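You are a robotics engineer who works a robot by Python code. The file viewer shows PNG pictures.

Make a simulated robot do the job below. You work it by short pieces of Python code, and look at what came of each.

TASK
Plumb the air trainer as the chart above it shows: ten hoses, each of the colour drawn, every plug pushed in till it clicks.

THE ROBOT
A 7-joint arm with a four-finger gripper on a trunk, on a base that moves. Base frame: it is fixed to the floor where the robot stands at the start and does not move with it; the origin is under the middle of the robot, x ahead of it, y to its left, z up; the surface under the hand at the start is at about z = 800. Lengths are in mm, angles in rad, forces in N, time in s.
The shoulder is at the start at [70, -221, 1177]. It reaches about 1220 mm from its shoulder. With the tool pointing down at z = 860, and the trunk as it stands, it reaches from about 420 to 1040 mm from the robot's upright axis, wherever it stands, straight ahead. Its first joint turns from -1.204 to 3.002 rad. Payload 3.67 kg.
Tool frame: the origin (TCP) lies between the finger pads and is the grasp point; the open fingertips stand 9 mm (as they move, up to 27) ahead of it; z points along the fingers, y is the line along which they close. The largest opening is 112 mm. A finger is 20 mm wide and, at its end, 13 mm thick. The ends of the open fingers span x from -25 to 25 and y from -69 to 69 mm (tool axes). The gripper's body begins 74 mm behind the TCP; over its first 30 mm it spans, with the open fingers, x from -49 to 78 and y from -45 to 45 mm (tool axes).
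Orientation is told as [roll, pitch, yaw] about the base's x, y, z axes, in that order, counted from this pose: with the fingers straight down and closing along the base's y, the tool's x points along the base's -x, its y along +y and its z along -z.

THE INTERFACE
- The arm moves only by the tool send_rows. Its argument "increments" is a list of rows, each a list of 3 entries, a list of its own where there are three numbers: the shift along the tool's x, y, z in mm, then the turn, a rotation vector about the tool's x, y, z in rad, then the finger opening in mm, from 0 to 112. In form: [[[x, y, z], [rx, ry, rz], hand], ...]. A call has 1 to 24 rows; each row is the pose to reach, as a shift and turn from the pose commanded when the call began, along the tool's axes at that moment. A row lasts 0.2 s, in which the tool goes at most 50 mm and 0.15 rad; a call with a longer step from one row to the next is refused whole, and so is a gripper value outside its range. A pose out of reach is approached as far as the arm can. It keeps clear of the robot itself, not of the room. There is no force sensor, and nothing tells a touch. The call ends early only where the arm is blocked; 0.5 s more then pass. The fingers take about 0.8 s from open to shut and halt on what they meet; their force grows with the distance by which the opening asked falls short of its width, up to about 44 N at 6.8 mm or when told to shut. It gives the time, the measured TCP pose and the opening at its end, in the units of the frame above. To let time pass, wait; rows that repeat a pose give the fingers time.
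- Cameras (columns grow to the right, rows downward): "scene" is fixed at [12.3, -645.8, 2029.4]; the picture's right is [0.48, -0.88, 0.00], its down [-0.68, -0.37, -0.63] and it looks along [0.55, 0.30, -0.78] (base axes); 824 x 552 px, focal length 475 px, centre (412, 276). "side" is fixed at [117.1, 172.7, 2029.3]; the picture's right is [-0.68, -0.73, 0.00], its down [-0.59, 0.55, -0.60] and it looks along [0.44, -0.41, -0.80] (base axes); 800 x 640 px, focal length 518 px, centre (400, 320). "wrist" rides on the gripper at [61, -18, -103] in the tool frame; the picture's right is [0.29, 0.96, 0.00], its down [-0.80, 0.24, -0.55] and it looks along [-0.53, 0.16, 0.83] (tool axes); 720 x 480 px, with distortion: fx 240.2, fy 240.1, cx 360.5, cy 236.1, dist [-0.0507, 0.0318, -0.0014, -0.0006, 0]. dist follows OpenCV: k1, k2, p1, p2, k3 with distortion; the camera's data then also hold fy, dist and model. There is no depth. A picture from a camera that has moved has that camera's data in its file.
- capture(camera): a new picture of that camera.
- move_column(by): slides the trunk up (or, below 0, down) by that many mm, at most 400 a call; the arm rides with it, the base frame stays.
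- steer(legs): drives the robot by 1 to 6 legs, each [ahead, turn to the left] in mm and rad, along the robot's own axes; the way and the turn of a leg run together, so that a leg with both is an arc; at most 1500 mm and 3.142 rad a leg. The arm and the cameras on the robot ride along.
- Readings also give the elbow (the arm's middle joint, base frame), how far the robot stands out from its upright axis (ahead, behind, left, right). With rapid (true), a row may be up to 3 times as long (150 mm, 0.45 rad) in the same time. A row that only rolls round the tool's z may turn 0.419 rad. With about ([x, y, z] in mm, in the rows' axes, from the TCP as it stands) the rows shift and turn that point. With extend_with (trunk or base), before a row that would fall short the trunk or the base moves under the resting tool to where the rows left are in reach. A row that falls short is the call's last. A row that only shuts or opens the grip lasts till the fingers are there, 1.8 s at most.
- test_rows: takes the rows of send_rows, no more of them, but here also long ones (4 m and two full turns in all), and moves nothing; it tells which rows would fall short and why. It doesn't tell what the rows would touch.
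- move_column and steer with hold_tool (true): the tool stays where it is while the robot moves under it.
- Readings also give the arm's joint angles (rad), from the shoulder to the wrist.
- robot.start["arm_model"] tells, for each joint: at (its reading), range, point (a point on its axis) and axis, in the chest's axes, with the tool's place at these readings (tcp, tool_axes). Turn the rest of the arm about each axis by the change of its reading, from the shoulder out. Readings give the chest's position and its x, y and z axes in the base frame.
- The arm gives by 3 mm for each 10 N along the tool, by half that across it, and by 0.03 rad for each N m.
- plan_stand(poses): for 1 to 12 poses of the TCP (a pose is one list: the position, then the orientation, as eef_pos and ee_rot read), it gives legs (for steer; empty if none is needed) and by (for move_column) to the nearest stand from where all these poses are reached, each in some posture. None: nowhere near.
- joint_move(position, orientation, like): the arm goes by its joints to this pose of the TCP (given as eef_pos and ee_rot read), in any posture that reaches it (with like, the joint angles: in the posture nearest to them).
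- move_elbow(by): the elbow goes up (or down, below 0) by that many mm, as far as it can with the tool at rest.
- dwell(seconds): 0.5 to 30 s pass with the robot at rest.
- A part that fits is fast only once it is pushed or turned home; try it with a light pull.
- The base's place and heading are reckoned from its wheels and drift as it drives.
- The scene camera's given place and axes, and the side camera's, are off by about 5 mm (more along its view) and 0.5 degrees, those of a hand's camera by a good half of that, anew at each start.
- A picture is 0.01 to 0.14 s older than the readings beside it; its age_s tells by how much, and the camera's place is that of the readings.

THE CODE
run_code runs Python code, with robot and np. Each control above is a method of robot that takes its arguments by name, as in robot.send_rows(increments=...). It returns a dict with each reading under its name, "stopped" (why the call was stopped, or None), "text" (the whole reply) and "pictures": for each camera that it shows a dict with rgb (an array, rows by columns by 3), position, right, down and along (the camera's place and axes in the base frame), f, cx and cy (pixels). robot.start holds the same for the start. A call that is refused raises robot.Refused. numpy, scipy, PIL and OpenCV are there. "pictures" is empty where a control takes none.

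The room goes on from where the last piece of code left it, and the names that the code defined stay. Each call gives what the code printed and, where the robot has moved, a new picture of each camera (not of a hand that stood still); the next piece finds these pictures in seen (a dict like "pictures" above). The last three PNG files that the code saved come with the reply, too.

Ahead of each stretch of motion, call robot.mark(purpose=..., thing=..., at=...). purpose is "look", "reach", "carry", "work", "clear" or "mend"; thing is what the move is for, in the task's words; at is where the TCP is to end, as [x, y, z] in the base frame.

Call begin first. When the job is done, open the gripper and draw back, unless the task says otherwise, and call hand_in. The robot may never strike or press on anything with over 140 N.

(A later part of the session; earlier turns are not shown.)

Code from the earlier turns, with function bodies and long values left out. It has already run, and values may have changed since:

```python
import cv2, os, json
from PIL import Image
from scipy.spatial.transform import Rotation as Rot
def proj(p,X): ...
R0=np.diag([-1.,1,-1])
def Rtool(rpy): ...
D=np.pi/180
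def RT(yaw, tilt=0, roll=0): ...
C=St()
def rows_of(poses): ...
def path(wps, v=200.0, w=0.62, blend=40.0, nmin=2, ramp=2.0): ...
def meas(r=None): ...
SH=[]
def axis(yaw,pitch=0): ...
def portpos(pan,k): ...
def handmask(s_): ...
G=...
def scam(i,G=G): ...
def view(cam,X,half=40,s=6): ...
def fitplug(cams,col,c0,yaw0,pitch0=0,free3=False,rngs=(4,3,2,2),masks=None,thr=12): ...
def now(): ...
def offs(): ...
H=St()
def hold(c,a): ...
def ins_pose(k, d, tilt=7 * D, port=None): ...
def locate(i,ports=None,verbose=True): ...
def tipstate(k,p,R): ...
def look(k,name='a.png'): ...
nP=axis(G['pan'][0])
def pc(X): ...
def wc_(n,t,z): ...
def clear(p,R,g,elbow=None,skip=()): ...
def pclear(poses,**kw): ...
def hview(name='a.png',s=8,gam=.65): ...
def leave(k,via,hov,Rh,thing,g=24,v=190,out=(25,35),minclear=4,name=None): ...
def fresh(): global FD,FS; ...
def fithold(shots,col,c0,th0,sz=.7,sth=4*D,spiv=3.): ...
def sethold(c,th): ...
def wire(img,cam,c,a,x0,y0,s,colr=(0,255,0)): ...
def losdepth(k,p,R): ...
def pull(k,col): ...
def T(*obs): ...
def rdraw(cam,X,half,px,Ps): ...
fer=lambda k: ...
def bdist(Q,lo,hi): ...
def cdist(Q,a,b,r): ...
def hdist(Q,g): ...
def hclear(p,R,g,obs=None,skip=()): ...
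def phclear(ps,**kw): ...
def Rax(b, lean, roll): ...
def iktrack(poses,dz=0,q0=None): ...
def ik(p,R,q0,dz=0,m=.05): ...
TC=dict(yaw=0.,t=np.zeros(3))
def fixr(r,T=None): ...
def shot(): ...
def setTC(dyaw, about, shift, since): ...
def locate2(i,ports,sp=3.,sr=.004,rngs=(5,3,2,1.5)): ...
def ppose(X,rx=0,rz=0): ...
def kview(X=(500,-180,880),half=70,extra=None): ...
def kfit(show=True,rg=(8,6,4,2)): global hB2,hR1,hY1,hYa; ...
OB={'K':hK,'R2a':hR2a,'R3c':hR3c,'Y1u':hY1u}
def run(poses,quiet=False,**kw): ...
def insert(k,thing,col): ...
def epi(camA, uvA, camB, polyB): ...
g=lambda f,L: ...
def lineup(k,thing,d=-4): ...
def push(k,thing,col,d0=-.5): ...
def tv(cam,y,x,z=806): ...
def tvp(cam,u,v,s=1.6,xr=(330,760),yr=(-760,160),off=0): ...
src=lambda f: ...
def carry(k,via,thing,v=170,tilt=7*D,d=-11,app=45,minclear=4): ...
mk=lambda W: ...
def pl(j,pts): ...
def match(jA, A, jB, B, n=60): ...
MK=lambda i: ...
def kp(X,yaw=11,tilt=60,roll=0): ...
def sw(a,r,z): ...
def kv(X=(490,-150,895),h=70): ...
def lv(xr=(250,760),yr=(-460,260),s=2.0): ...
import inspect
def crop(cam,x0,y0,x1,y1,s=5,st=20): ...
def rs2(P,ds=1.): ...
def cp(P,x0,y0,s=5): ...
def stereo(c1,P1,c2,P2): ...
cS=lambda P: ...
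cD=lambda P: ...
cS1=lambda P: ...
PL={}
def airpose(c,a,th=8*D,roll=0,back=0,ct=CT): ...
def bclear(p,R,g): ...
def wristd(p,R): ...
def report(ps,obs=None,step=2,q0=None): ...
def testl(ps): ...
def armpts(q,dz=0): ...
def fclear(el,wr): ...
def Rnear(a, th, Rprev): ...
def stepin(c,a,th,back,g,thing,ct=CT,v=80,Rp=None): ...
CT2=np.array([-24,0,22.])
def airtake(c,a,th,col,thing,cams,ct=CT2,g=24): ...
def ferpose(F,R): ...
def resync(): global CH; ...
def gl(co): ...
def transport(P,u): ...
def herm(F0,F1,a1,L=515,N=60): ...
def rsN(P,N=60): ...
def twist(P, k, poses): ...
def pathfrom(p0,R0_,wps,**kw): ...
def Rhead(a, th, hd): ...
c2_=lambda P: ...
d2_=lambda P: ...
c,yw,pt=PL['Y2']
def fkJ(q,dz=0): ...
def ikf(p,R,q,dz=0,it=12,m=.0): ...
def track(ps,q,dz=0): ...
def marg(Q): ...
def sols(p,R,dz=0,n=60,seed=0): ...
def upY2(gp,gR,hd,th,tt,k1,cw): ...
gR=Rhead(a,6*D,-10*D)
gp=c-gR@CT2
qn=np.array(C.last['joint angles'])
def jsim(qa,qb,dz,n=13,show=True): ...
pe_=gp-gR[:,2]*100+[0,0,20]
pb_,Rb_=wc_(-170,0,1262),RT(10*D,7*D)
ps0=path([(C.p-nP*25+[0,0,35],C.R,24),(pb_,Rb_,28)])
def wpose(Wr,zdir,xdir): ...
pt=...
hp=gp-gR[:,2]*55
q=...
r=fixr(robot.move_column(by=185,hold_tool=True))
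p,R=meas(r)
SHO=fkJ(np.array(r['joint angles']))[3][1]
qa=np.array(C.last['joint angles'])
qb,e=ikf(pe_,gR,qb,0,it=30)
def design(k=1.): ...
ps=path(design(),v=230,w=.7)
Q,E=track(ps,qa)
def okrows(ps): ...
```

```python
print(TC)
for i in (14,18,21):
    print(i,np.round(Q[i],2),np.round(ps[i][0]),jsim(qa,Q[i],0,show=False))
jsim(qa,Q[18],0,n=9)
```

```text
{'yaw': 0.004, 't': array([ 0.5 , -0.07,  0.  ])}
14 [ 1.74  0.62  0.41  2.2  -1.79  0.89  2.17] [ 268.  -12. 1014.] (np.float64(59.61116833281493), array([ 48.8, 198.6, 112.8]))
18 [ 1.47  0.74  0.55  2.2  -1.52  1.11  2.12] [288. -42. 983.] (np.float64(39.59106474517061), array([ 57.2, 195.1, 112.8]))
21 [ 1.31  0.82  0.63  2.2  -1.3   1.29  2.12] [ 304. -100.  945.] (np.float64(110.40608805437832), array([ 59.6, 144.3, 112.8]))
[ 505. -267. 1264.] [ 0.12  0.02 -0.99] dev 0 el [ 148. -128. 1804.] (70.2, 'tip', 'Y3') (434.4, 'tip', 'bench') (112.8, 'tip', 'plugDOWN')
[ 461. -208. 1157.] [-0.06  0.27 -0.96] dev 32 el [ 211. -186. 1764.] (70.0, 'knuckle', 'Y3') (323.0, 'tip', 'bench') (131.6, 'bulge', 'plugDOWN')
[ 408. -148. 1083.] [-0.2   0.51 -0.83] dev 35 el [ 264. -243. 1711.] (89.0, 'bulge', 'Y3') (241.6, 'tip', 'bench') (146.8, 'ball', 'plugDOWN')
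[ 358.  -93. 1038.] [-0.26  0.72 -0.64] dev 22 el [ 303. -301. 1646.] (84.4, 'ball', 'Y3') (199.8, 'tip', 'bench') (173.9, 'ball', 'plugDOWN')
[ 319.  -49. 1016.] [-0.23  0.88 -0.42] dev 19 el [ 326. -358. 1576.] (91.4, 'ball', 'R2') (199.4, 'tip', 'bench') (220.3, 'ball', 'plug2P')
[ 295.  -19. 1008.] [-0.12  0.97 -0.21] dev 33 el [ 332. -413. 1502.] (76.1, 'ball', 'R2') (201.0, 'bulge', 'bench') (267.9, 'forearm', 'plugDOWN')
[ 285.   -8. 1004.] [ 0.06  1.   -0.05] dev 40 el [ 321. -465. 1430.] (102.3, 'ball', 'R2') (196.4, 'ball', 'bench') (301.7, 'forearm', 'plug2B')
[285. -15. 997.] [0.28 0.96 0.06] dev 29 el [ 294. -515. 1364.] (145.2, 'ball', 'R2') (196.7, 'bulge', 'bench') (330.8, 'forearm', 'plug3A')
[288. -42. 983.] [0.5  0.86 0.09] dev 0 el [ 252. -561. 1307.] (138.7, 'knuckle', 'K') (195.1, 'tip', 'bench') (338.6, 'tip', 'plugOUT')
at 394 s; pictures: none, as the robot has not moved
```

```python
def jmove(p,R,like):
    Rz=Rot.from_euler('z',TC['yaw']).as_matrix(); pr=Rz.T@(p-TC['t']); eu=Rot.from_matrix(Rz.T@R@R0.T).as_euler('xyz'); assert np.abs(Rz@Rtool(eu)-R).max()<1e-6
    r=fixr(robot.joint_move(position=pr.tolist(),orientation=eu.tolist(),like=list(map(float,like)))); C.last=r; C.p,C.R=p.copy(),R.copy()
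    pm,Rm=meas(r); print('t',r['time'],'err',pm-p,Rot.from_matrix(Rm@R.T).as_rotvec()/D,r['stopped'],r['joint angles'],np.round(r['elbow']))
    if r['stopped'] or np.linalg.norm(pm-p)>10: print(r['text']); raise RuntimeError('stopped')
robot.mark(purpose='reach',thing='yellow hose plug',at=gp.tolist())
jmove(ps[18][0],ps[18][1],Q[18])
ps=path(design()[4:],v=230,w=.7); Q,E=track(ps,np.array(C.last['joint angles'])); print(len(ps),E.max(),marg(Q),phclear(ps),min(bclear(*q) for q in ps),Q[-1])
if okrows(ps) and E.max()<1:
    run(ps); shot(); WA=scam(len(SH)-1)
    c1,y1,p1=fitplug([WA],'Y',*PL['Y2'],free3=True,rngs=(7,4,3,2))
    img,w=view(WA,c1,55,8); wire(img,WA,c1,axis(y1,p1),*w); Image.fromarray(img).save('a.png')
```

```text
t 398.6 err [ 1.24 -0.36  1.3 ] [ 0.12 -0.18  0.15] None [1.487, 0.73, 0.531, 2.203, -1.511, 1.129, 2.119] [ 257. -556. 1312.]
13 0.005715873542271952 0.2852921864856981 (48.5, 'tip', 'Y2', 12) (61.4, 'tip', 'bench') [ 1.08  0.99  0.76  2.1  -0.65  1.55  2.25]
every row is in reach
t 401.5 pos [ 290.46 -339.81  790.2 ] err [ 0.16 -3.18  0.38] rot err deg [-0.18 -0.14  0.16] gap 27.4 stopped None q [1.082, 0.986, 0.75, 2.101, -0.656, 1.55, 2.251] elbow [ 118. -642. 1214.]
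plug [ 352.84 -348.81  741.69] yaw -172.8 pitch -61.9 n [26] rms 0.23
at 401 s; pictures: scene, wrist, side, a.png
```

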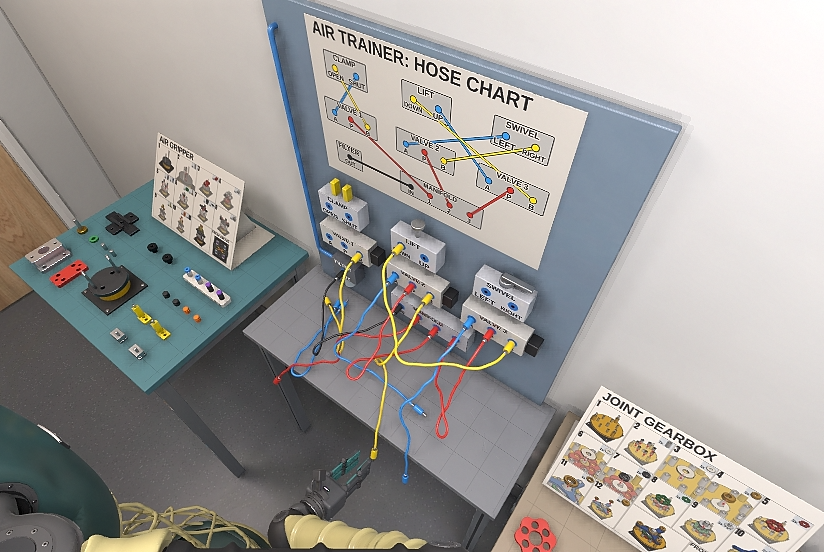

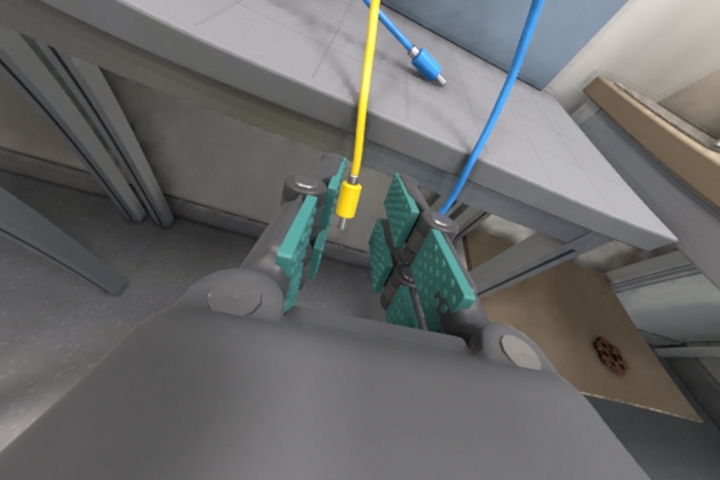

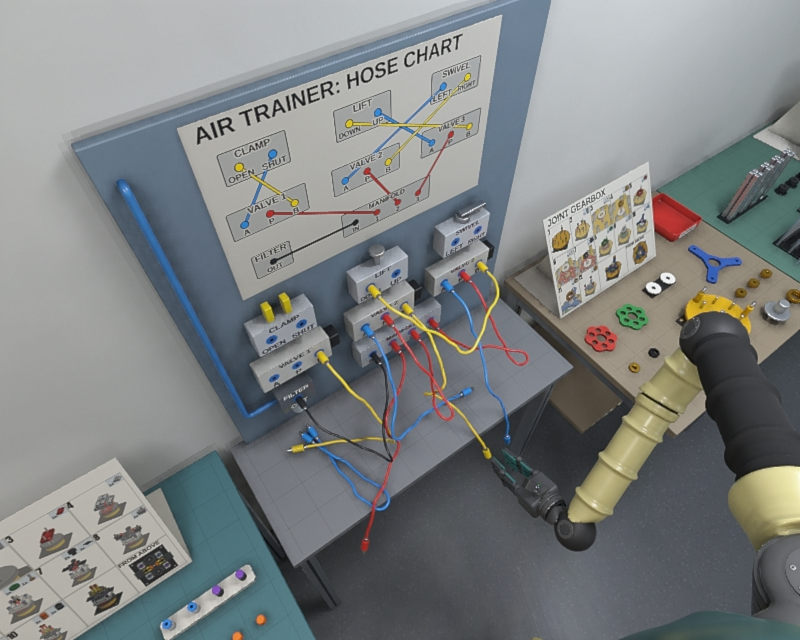

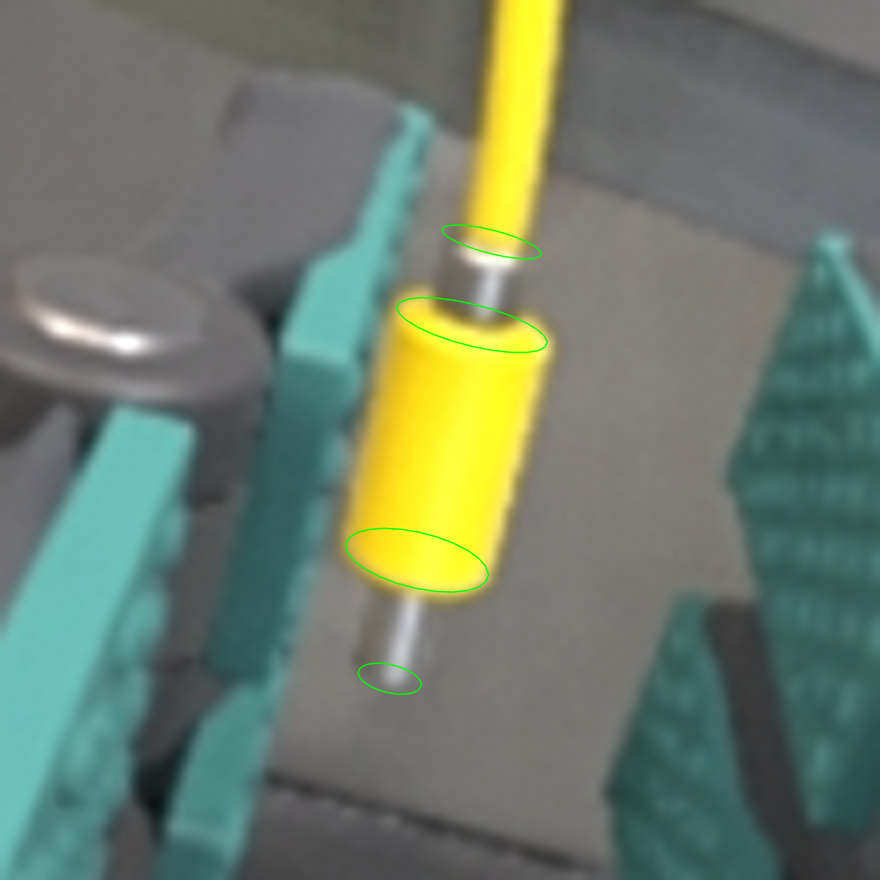

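```python
fresh(); c1,y1,p1=fitplug([WA,FS,FD],'Y',c1,y1,p1,free3=True,rngs=(3,3,2)); a1=axis(y1,p1)
CT3=np.array([-22,0,22.])
for th in (6,2,0,-3):
    R=Rnear(a1,th*D,C.R); print(th,bclear(c1-R@CT3,R,22))
im=cv2.resize(WA['rgb'],None,fx=2,fy=2,interpolation=cv2.INTER_CUBIC)
for z_ in (800.8,775):
    for u in proj(WA,np.array([wc_(-278,t_,z_) for t_ in np.arange(-300,60,10.)])): cv2.circle(im,(int(u[0]*2+.5),int(u[1]*2+.5)),2,(0,255,0),-1)
Image.fromarray(im[:620,300:1300]).save('b.png')
WB=stepin(c1,a1,1*D,24,26,'yellow hose plug',ct=CT3)
c2,y2,p2=fitplug([WB],'Y',c1,y1,p1,free3=True,rngs=(4,3,2))
c2,y2,p2=fitplug([WA,WB],'Y',c2,y2,p2,free3=True,rngs=(3,3,2))
img,w=view(WB,c2,55,8); wire(img,WB,c2,axis(y2,p2),*w); Image.fromarray(img).save('a.png')
for th in (6,2,0,-3):
    R=Rnear(axis(y2,p2),th*D,C.R); print(th,bclear(c2-R@CT3,R,22))
```

```text
plug [ 353.13 -348.83  741.48] yaw -173.7 pitch -61.2 n [26, 24, 25] rms 0.27
6 (1.5, 'tip', 'bench')
2 (4.2, 'tip', 'bench')
0 (5.5, 'tip', 'bench')
-3 (7.7, 'tip', 'bench')
clear (305.6, 'tip', 'plugM3', 3) (25.6, 'tip', 'bench')
t 402.7 pos [ 323.95 -337.58  783.  ] err [-0.8   1.18  0.18] rot err deg [ 0.1  -0.13  0.28] gap 26.4 stopped None q [1.157, 0.981, 0.764, 2.091, -0.487, 1.412, 2.176] elbow [ 135. -642. 1232.]
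plug [ 353.62 -348.56  740.43] yaw -173.8 pitch -62.3 n [25] rms 0.09
plug [ 353.47 -348.65  740.81] yaw -172.7 pitch -62.7 n [26, 26] rms 0.33
6 (2.3, 'tip', 'bench')
2 (5.0, 'tip', 'bench')
0 (6.4, 'tip', 'bench')
-3 (8.5, 'tip', 'bench')
at 403 s; pictures: scene, wrist, side, b.png, a.png
```

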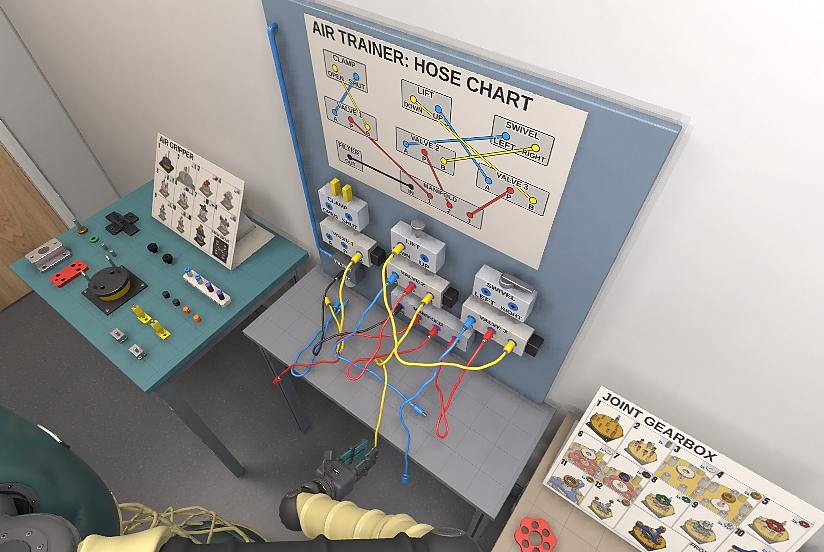

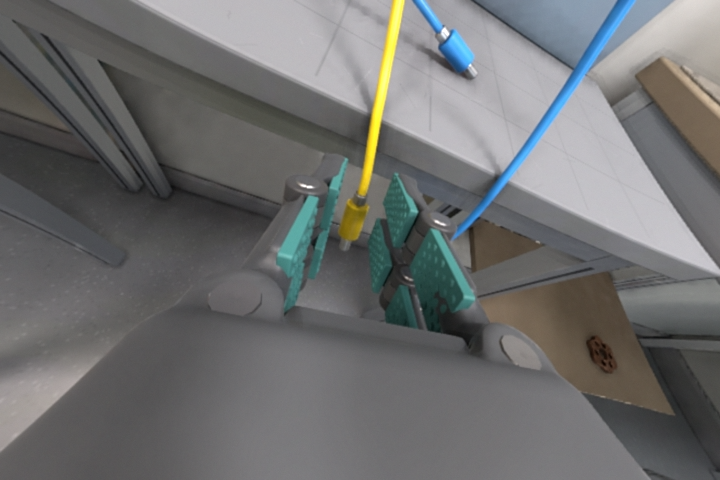

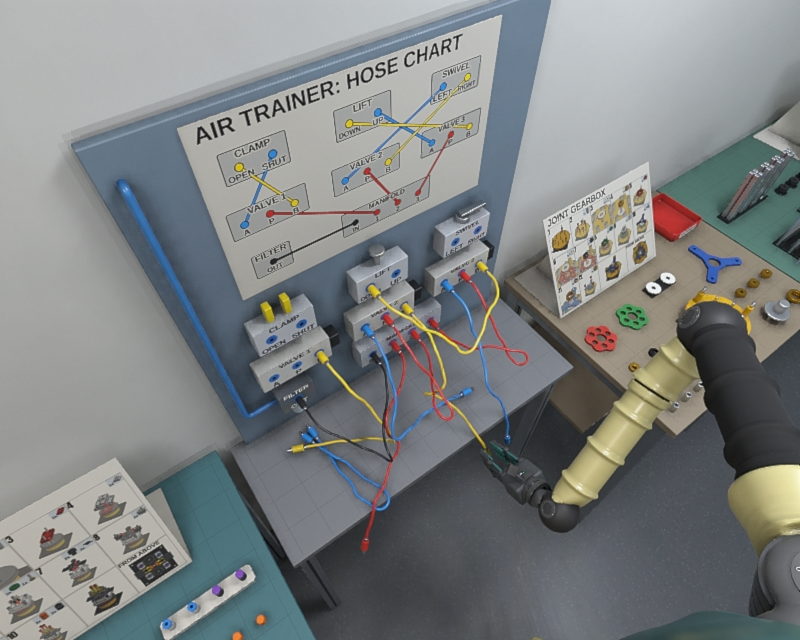

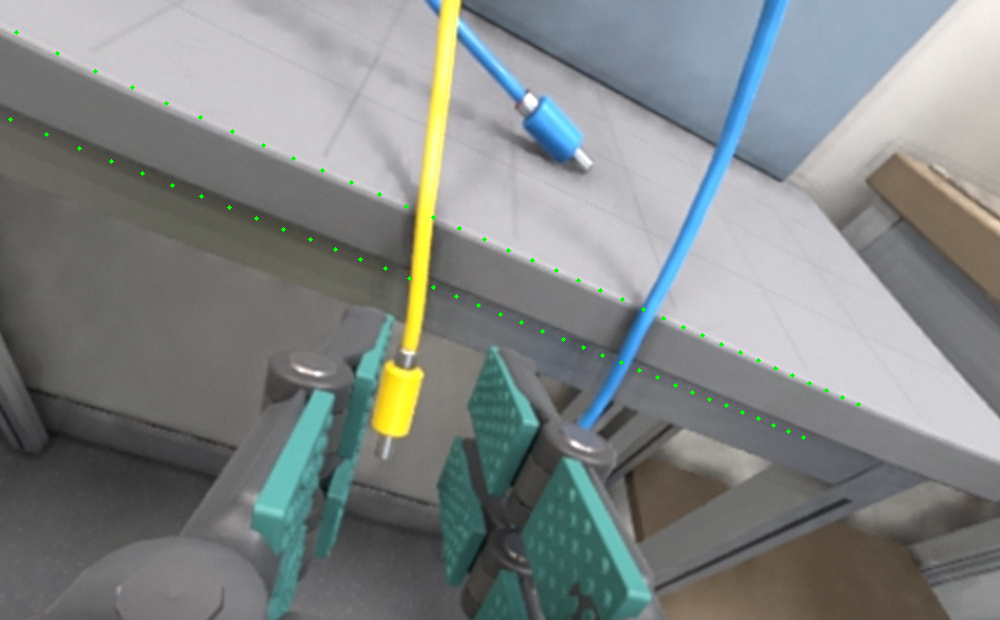

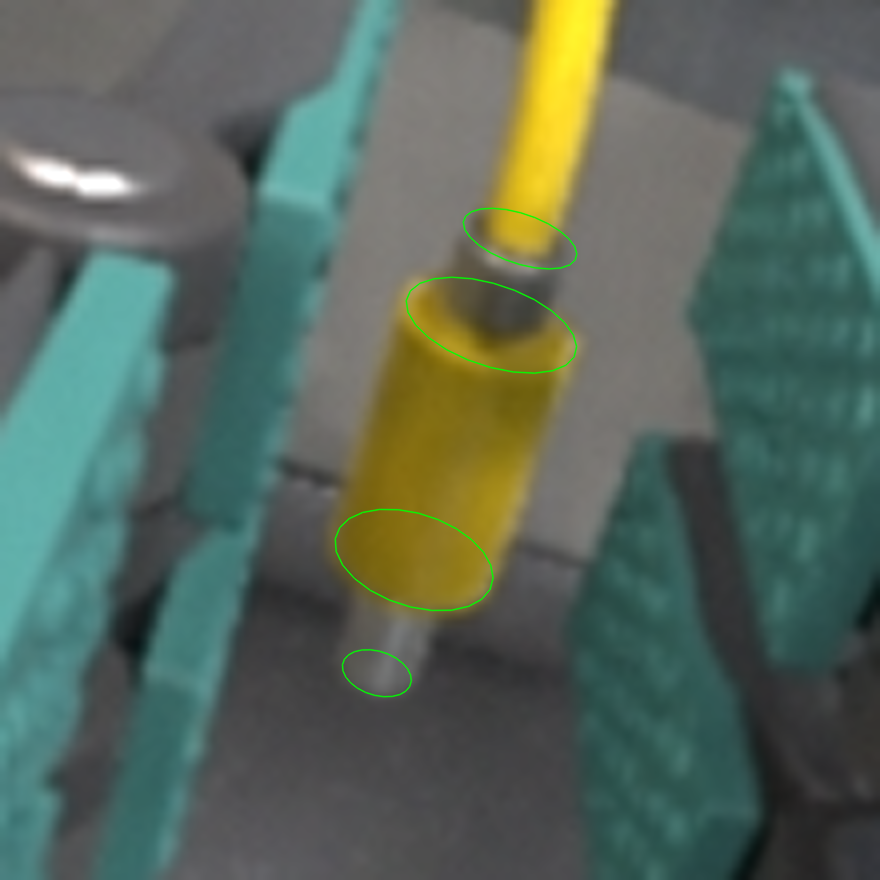

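```python
def airtake(c,a,th,col,thing,cams,ct=CT2,g=23):
    Wc=stepin(c,a,th,0,g,thing,ct=ct,v=70)
    c3,y3,p3=fitplug(cams[-1:]+[Wc],col,c,np.arctan2(a[1],a[0]),np.arcsin(a[2]),free3=True,rngs=(3,2,2),masks=[None,handmask(SH[-1])])
    if np.linalg.norm(c3-c)<2.5: c3=(c3+c)/2; a3=axis(y3,p3)+a; a3/=np.linalg.norm(a3)
    else: a3=axis(y3,p3)
    p,R=now(); q=R.T@(c3-p); print('before closing, in tool',q,R.T@a3)
    assert np.abs(q-ct).max()<3.5
    d=q-ct; d=np.where(np.abs(d)>1.2,d*.8,0)
    run([(C.p+C.R@d,C.R,C.g-3.5),(C.p+C.R@d,C.R,6)]); shot(); hold(c3,a3)
    sethold(*fithold([len(SH)-1],col,H.c.copy(),H.th,sz=.9,sth=2.5*D)); hview()
airtake(c2,axis(y2,p2),1.5*D,'Y','yellow hose plug',[WA,WB],ct=CT3)
```

```text
clear (293.4, 'tip', 'plugM3', 3) (4.7, 'tip', 'bench')
t 403.9 pos [ 346.08 -344.29  771.4 ] err [ 0.64 -0.12  0.8 ] rot err deg [-0.09 -0.16  0.34] gap 23.4 stopped None q [1.155, 0.96, 0.773, 2.035, -0.485, 1.391, 2.194] elbow [ 143. -634. 1222.]
plug [ 354.51 -349.12  739.12] yaw -174.9 pitch -59.8 n [25, 23] rms 0.26
before closing, in tool [-23.14   0.07  22.91] [-1. -0. -0.]
t 404.8 pos [ 344.57 -342.4   770.1 ] err [-0.87  1.77 -0.5 ] rot err deg [-0.03 -0.15  0.32] gap 16.3 stopped None q [1.154, 0.958, 0.773, 2.033, -0.487, 1.391, 2.196] elbow [ 143. -635. 1222.]
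held [-22.06   0.    22.83] -0.11992757291124331
in hand [-22.02  23.46] angle 2.7 [-0.69  0.32  0.25  0.38  1.12  0.01]
at 405 s; pictures: scene, wrist, side, a.png
```

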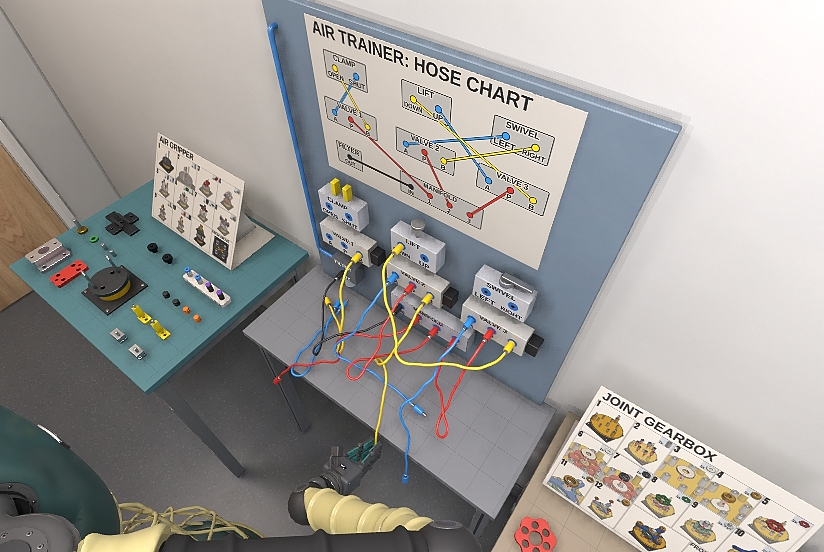

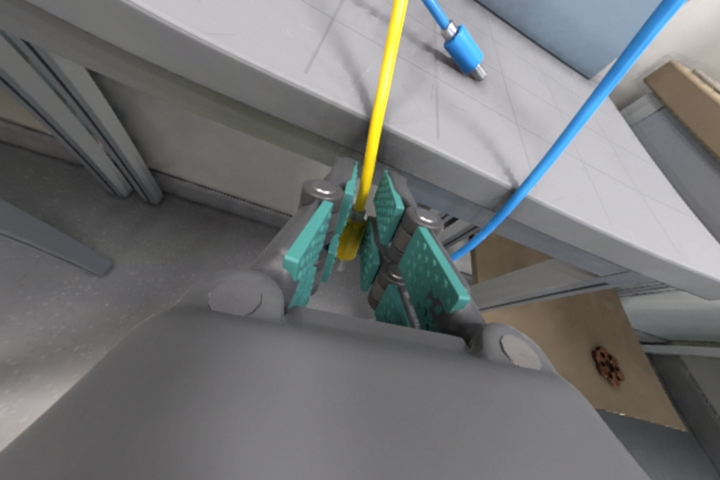

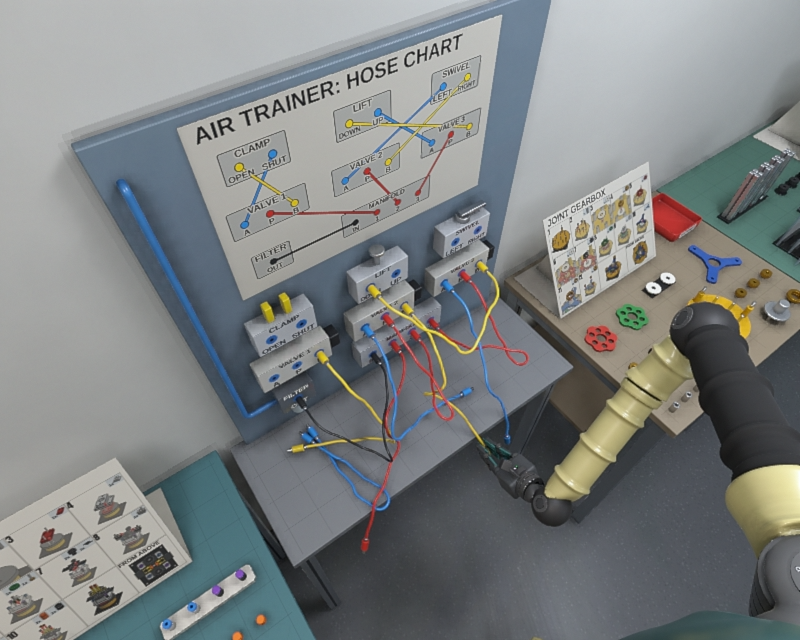

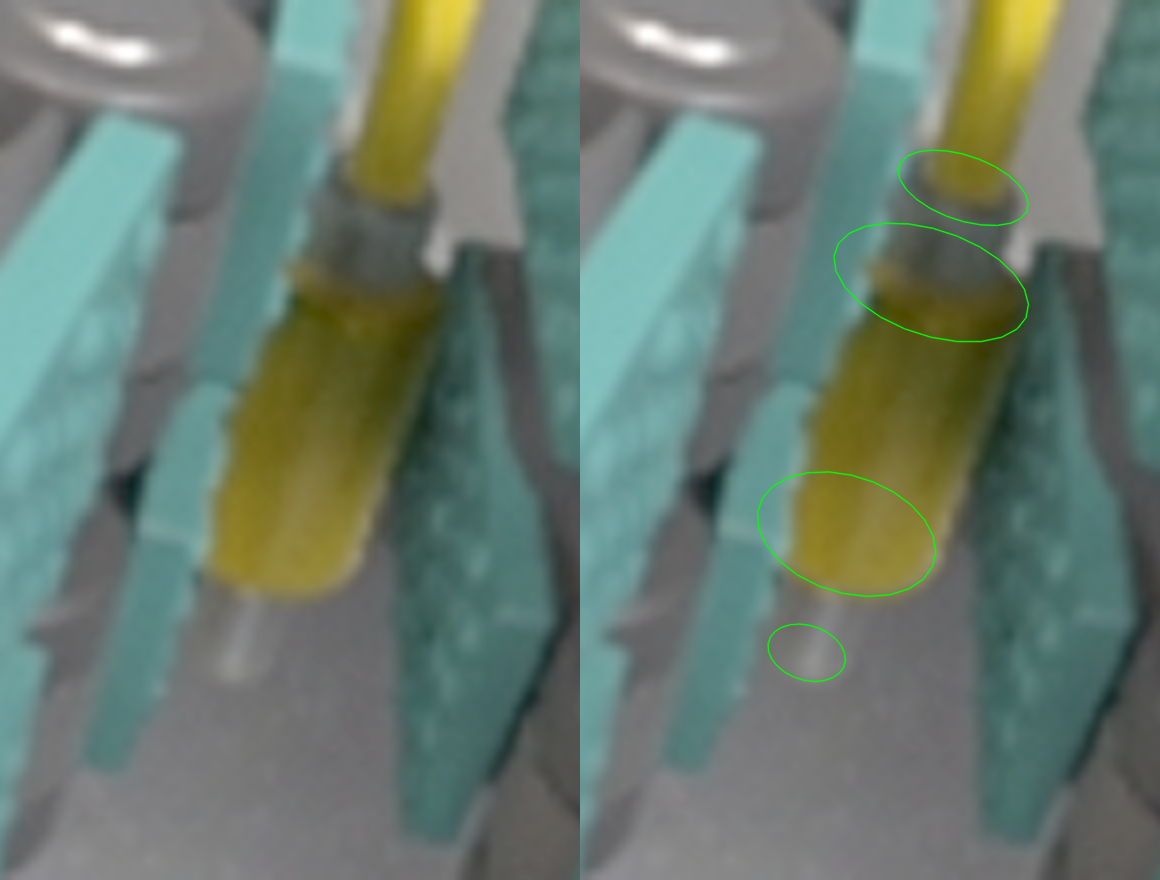

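```python
sethold(np.array([-22.0,0,23.2]),2.0*D); tl=2.5*D
via=[ferpose(wc_(-335,-98,812),RT(-172*D,-48*D)),ferpose(wc_(-362,-92,925),RT(-162*D,-15*D)),ferpose(wc_(-360,-92,1100),RT(-145*D,5*D)),ferpose(wc_(-325,-125,1228),RT(-110*D,5*D)),ferpose(wc_(-225,-235,1245),RT(-55*D,3*D))]
p,R=ins_pose('RIGHT',-11,tl)
ps=path([(q,Rq,6) for q,Rq in via]+[(p-nP*45+[0,0,5],R,6),(p,R,6)],v=190,w=.68)
obs={k:v for k,v in OB.items() if k!='Y2'}
def rep(ps,obs=None,step=3):
    Q,E=track(ps,np.array(C.last['joint angles']))
    for q,e,P in list(zip(Q,E,ps))[::-1][::step][::-1]:
        el,wr=armpts(q); print(np.round(P[0]),np.round(q,2),round(e,1),np.round(el),hclear(*P,obs=obs),bclear(*P))
    print('rows',len(ps),'margin',round(marg(Q),2),'max step',np.abs(np.diff(Q,axis=0)).max().round(2),'panel',pclear(ps),'hose',phclear(ps,obs=obs),'bench',min(bclear(*q) for q in ps)); return Q
rep(ps,obs); okrows(ps); print(clear(*ins_pose('RIGHT',19,tl),15.6))
print([round(np.linalg.norm(q+Rq@(H.c-H.a*21)-fer('2B'))) for q,Rq,g in ps])
```

```text
[ 320. -345.  818.] [ 1.37  1.15  0.67  2.19 -0.44  1.    2.07] 0.0 [  85. -688. 1303.] (78.1, 'tip', 'B2') (34.3, 'tip', 'bench')
[ 305. -340.  893.] [1.84 1.2  0.44 2.32 0.26 0.75 1.53] 0.1 [  66. -702. 1401.] (88.3, 'tip', 'B2') (93.3, 'tip', 'bench')
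[ 300. -335.  981.] [2.3  0.91 0.15 2.35 1.03 0.61 1.09] 0.0 [ 128. -629. 1567.] (104.5, 'tip', 'B2') (168.8, 'tip', 'bench')
[ 306. -333. 1091.] [2.56 0.63 0.07 2.33 1.82 0.6  0.39] 0.0 [ 125. -528. 1710.] (140.8, 'knuckle', 'Y3') (269.6, 'tip', 'bench')
[ 321. -350. 1182.] [ 2.72  0.72  0.14  2.28  2.    0.89 -0.11] 0.0 [  56. -562. 1724.] (158.0, 'tip', 'Y3') (355.9, 'tip', 'bench')
[ 342. -378. 1250.] [ 2.83  0.82  0.18  2.22  2.03  1.08 -0.58] 0.0 [   5. -598. 1710.] (186.5, 'tip', 'Y3') (422.3, 'tip', 'bench')
[ 376. -428. 1259.] [ 2.83  0.93  0.19  2.11  1.97  1.17 -1.06] 0.0 [  -7. -635. 1669.] (152.8, 'tip', 'Y3') (431.1, 'tip', 'bench')
[ 410. -479. 1265.] [ 2.81  1.02  0.23  2.    1.94  1.23 -1.55] 0.0 [ -12. -661. 1631.] (136.4, 'tip', 'Y3') (438.3, 'tip', 'bench')
[ 459. -508. 1253.] [ 2.67  1.03  0.32  1.86  1.94  1.23 -2.03] 0.0 [  18. -663. 1609.] (112.4, 'tip', 'Y3') (425.7, 'tip', 'bench')
[ 514. -529. 1233.] [ 2.5   1.01  0.43  1.7   1.96  1.21 -2.51] 0.0 [  61. -655. 1591.] (90.5, 'tip', 'Y3') (405.9, 'tip', 'bench')
[ 578. -543. 1221.] [ 2.35  0.93  0.51  1.52  2.03  1.2  -2.74] 0.0 [ 116. -629. 1583.] (97.4, 'tip', 'Y3') (393.8, 'tip', 'bench')
rows 33 margin 0.13 max step 0.3 panel (35.9, 'tip', 'top', 32) hose (70.9, 'tip', 'B2', 0) bench (9.4, 'tip', 'bench')
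every row is in reach
(5.9, 'tip', 'top')
[410, 405, 400, 393, 383, 374, 367, 358, 347, 337, 330, 327, 325, 324, 324, 326, 330, 330, 325, 320, 316, 313, 311, 311, 307, 298, 287, 277, 268, 261, 254, 246, 244]
at 405 s; pictures: scene, wrist, side
```

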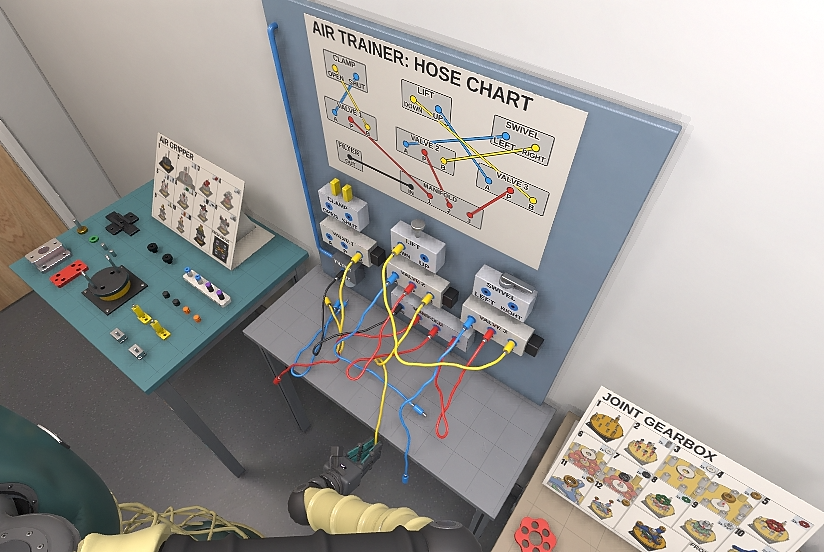

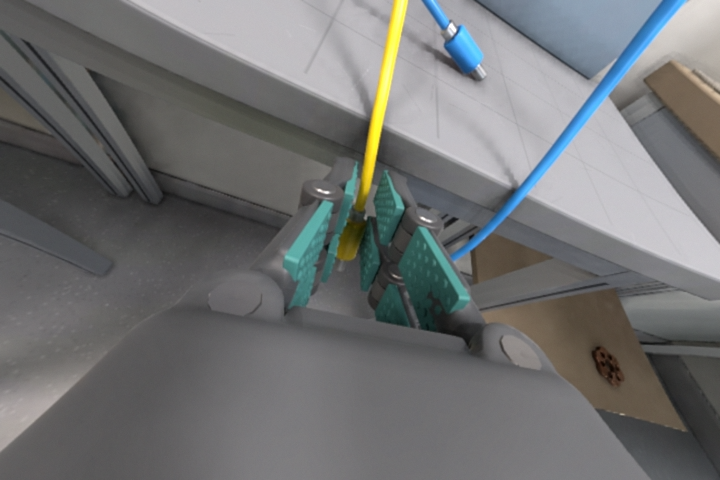

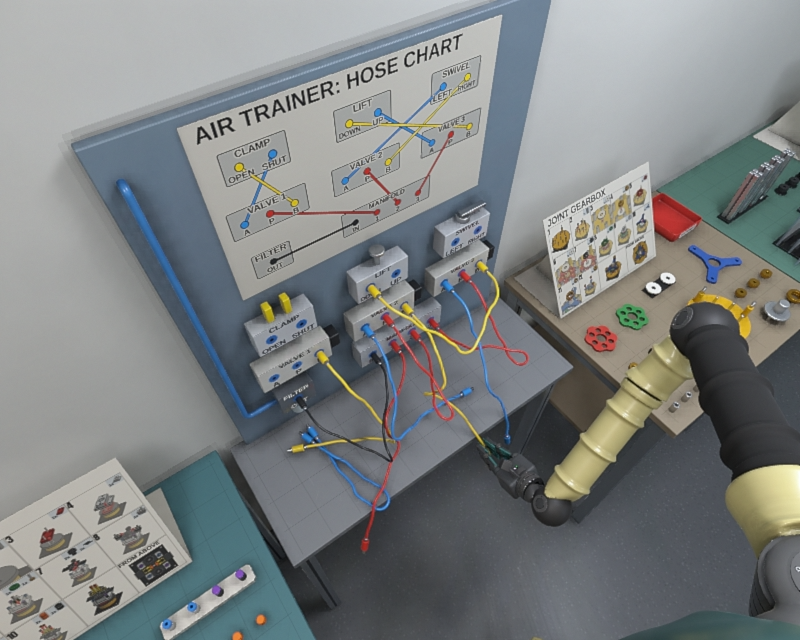

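```python
robot.mark(purpose='carry',thing='yellow hose plug',at=p.tolist())
run(ps); shot(); p,R=locate(len(SH)-1); tipstate('RIGHT',p,R); look('RIGHT')
H.e=p-C.p; H.er=Rot.from_matrix(R@C.R.T).as_rotvec(); H.tilt=tl
fithold([len(SH)-1],'Y',H.c.copy(),H.th,sz=.7,sth=2.5*D)
```

```text
t 410.2 pos [ 409.12 -479.34 1265.4 ] err [-0.95 -0.62  0.04] rot err deg [-0.25 -0.05 -0.05] gap 16.3 stopped None q [2.464, 1.279, 0.759, 1.995, 1.744, 1.543, -1.466] elbow [  -7. -714. 1496.]
t 412.4 pos [ 576.37 -541.57 1220.8 ] err [-1.56  1.32  0.26] rot err deg [ 0.06  0.03 -0.29] gap 16.3 stopped None q [2.182, 1.045, 0.815, 1.517, 1.859, 1.347, -2.676] elbow [ 109. -662. 1520.]
locate [-1.17  0.23 -0.03] [-0.06  0.28 -0.27] bias 0.14 [('1A', 16), ('1P', 21), ('DOWN', 21), ('UP', 28), ('2A', 19), ('2P', 20), ('2B', 20), ('M2', 15), ('RIGHT', 15)] rms 0.46
tip vs RIGHT depth -12.2 left 0.5 up 0.3 | axis left -0.5 up 0.2 deg
in hand [-21.78  23.34] angle 2.8 [-0.13  0.03  0.07  0.09  0.32  0.07]
at 412 s; pictures: scene, wrist, side, a.png
```

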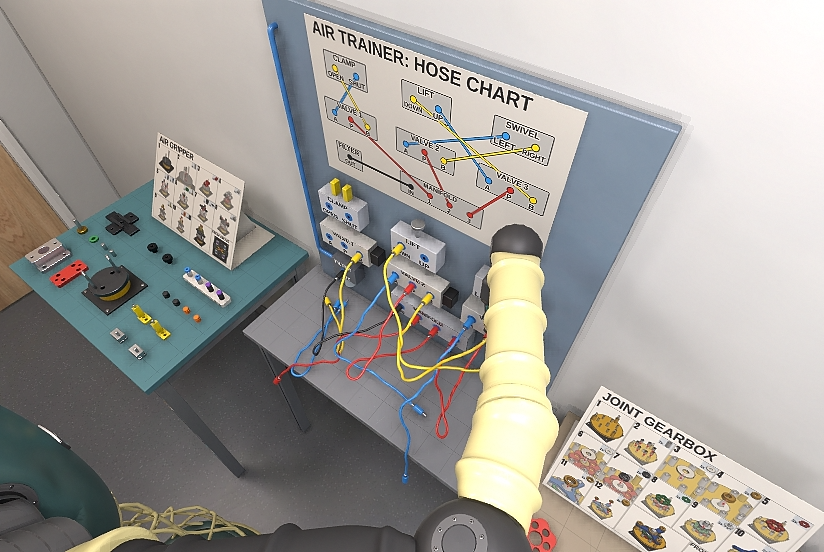

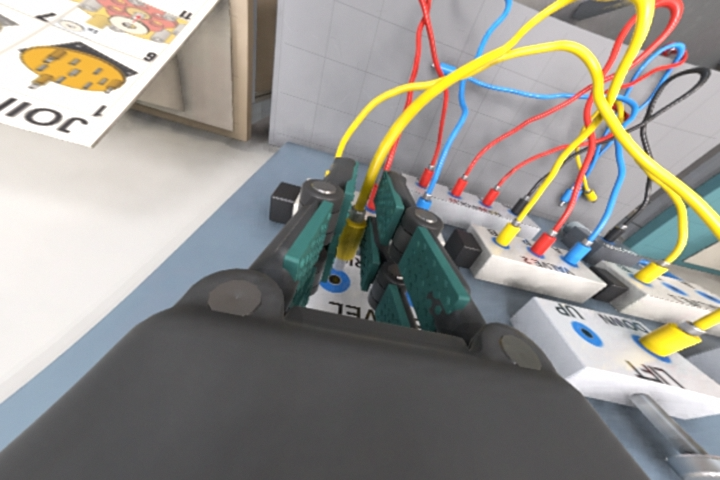

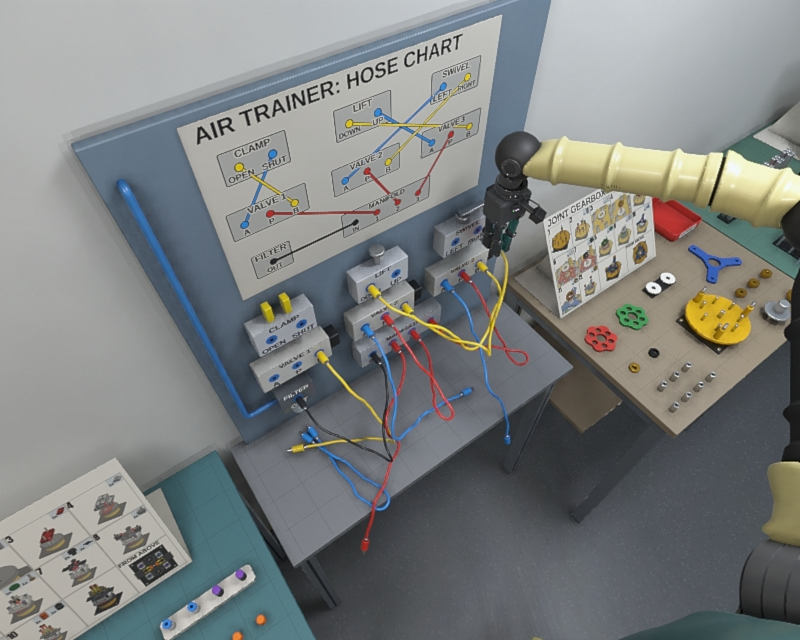

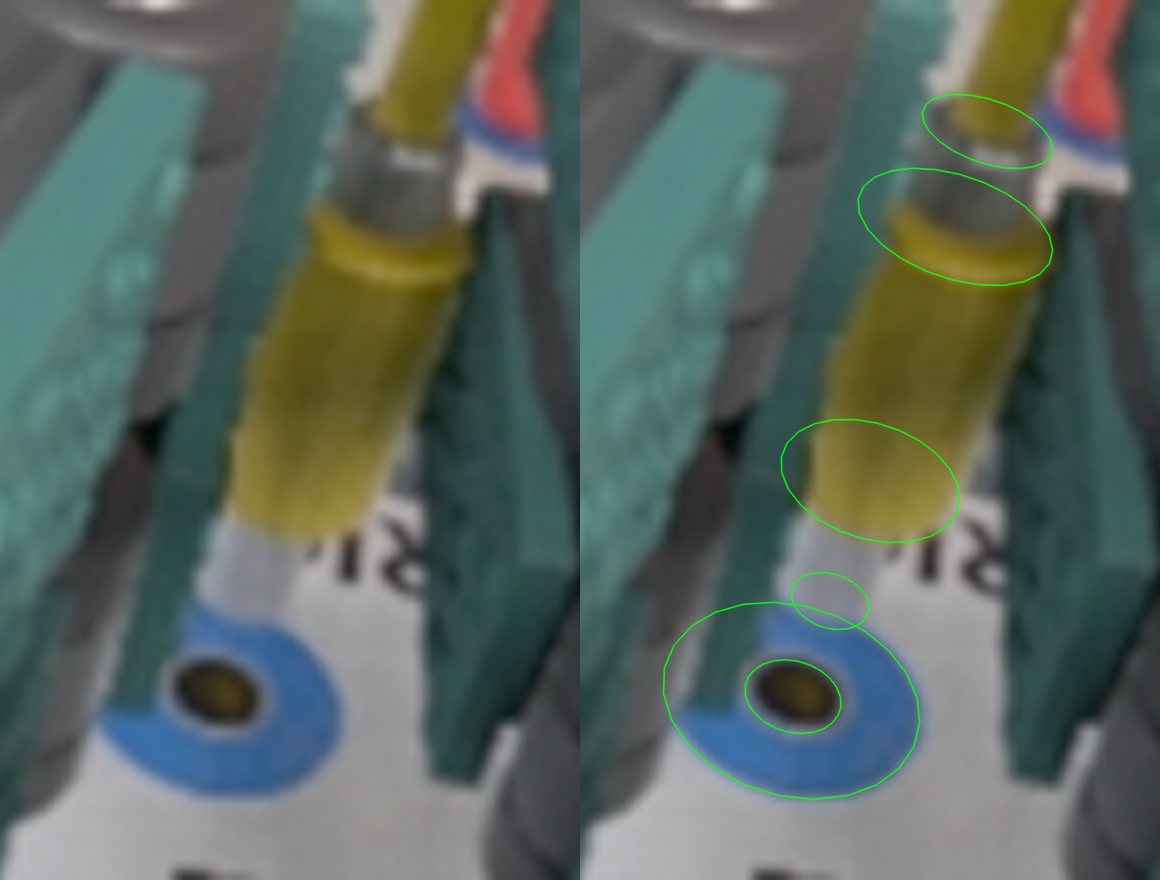

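```python
sethold(np.array([-21.9,0,23.3]),2.5*D)
push('RIGHT','yellow hose plug into SWIVEL RIGHT','Y',-8)
```

```text
tip vs RIGHT depth 8.9 left -0.2 up 1.3 | axis left 0.5 up -1.0 deg
NOT HOME? 10.012701965542472
at 415 s; pictures: scene, wrist, side, a.png
```

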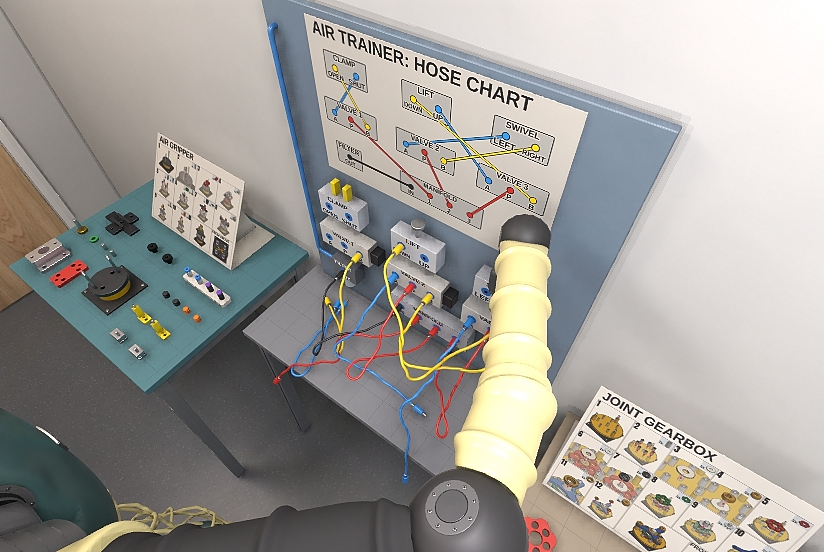

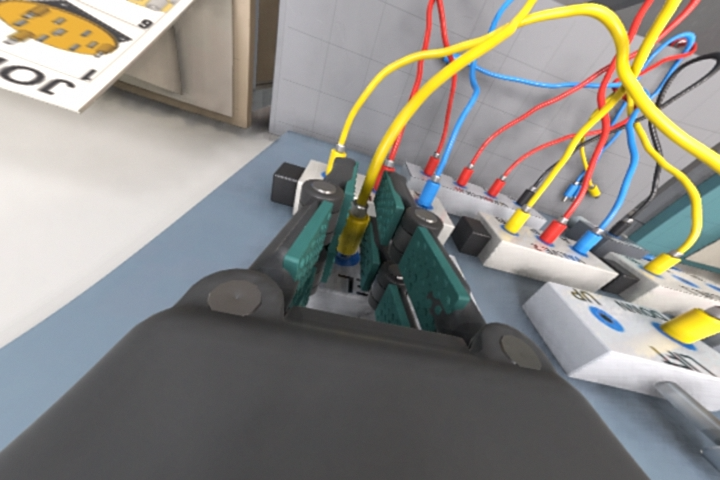

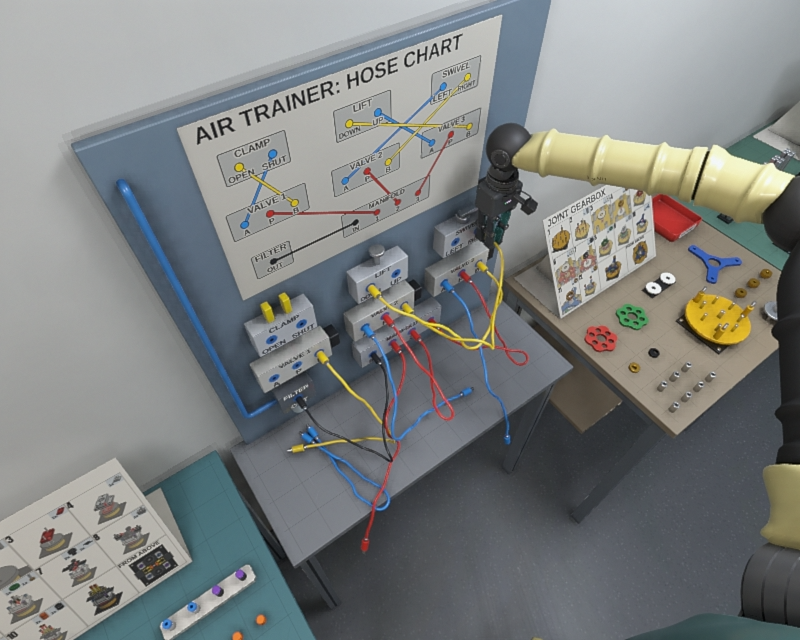

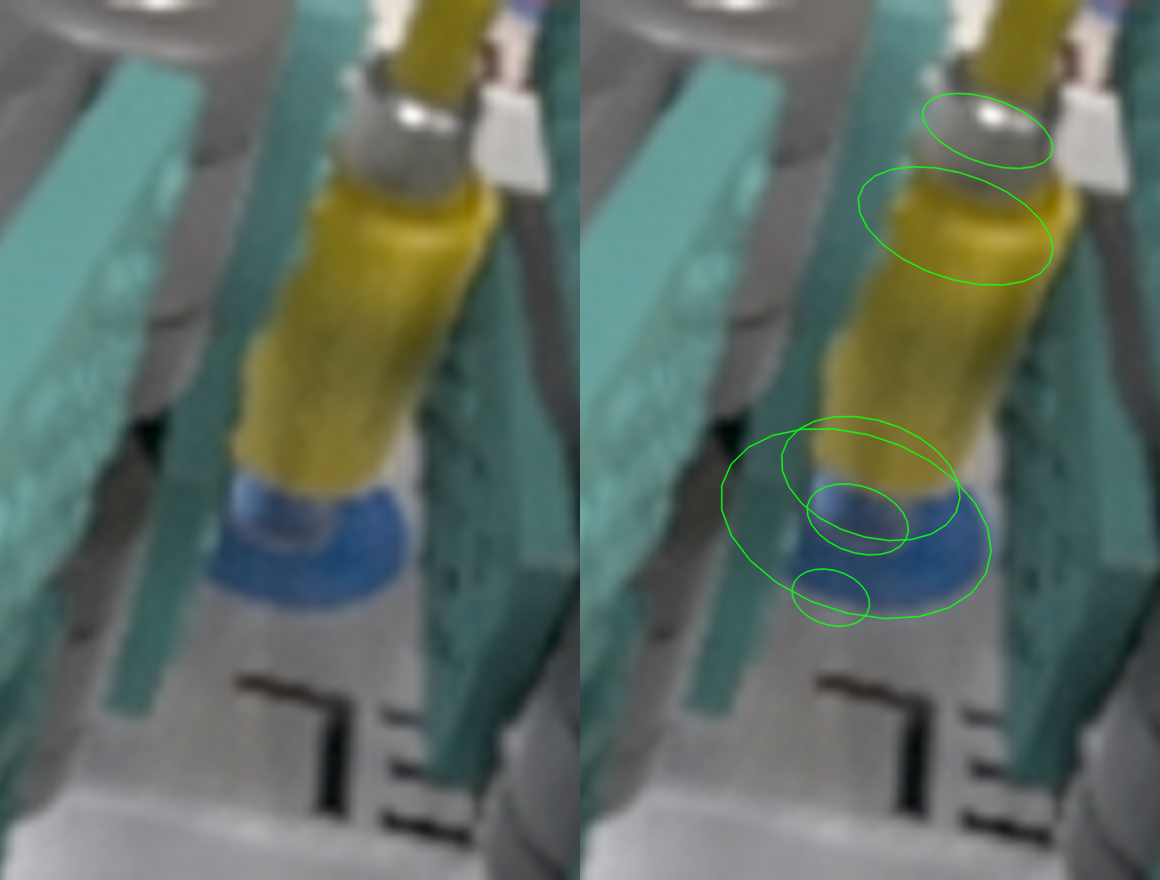

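```python
i=len(SH)-1; p,R=locate(i); print('hand vs command',p-C.p,Rot.from_matrix(R@C.R.T).as_rotvec()/D,'H.e',H.e,H.er/D, C.last['finger_gap'])
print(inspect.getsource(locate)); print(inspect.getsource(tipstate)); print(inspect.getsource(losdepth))
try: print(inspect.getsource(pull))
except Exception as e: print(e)
cam=scam(i); P0=portpos(G['pan'],'RIGHT')
cc,yy,pp=fitplug([cam],'Y',P0-nP*22,G['pan'][0],0,free3=True,rngs=(4,3,2),masks=[handmask(SH[i])]); print(pc(cc),pc(P0))
print(fithold([i],'Y',H.c+[4,0,0],H.th,sz=1.5,sth=6*D))
img,w=view(cam,P0-nP*15,55,8); img=(255*(img/255.)**.6).astype(np.uint8); i2=img.copy(); wire(img,cam,cc,axis(yy,pp),*w); Image.fromarray(np.hstack([i2[:,150:730],img[:,150:730]])).save('a.png')
```

```text
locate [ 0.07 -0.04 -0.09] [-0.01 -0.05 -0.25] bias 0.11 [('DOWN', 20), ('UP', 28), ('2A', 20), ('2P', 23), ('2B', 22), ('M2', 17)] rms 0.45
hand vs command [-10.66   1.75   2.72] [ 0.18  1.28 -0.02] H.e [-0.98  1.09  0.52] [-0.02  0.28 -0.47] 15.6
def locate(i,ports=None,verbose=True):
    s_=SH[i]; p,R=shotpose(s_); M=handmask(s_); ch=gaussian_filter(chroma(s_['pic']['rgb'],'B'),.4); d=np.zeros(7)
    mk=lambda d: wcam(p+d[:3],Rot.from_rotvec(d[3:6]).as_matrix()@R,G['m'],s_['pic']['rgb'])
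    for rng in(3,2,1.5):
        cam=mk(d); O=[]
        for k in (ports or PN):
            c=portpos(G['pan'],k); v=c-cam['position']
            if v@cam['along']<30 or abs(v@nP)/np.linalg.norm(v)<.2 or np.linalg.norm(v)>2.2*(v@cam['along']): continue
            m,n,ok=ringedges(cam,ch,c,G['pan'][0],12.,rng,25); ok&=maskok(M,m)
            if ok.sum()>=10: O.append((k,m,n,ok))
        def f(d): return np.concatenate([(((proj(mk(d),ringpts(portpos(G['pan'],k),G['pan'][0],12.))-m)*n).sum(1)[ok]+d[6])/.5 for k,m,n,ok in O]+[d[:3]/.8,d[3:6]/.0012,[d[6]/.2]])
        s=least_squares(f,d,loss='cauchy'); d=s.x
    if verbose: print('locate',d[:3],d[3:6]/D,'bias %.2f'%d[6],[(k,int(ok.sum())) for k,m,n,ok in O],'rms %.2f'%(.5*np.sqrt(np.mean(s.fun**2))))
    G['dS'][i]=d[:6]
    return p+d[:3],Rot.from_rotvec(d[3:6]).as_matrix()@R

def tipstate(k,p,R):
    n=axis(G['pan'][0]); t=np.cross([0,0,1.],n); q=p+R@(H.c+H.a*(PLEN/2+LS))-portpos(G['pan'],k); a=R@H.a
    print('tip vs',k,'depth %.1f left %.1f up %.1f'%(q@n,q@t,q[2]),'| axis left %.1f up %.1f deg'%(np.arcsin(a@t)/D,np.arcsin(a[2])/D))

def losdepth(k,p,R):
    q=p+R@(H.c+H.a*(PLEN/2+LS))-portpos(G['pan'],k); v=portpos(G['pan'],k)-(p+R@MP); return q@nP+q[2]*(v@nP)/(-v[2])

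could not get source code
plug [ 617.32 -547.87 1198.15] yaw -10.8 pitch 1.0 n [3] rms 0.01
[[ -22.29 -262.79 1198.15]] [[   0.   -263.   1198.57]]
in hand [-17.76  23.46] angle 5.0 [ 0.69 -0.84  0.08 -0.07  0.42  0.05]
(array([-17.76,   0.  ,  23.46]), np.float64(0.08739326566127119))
at 415 s; pictures: a.png
```

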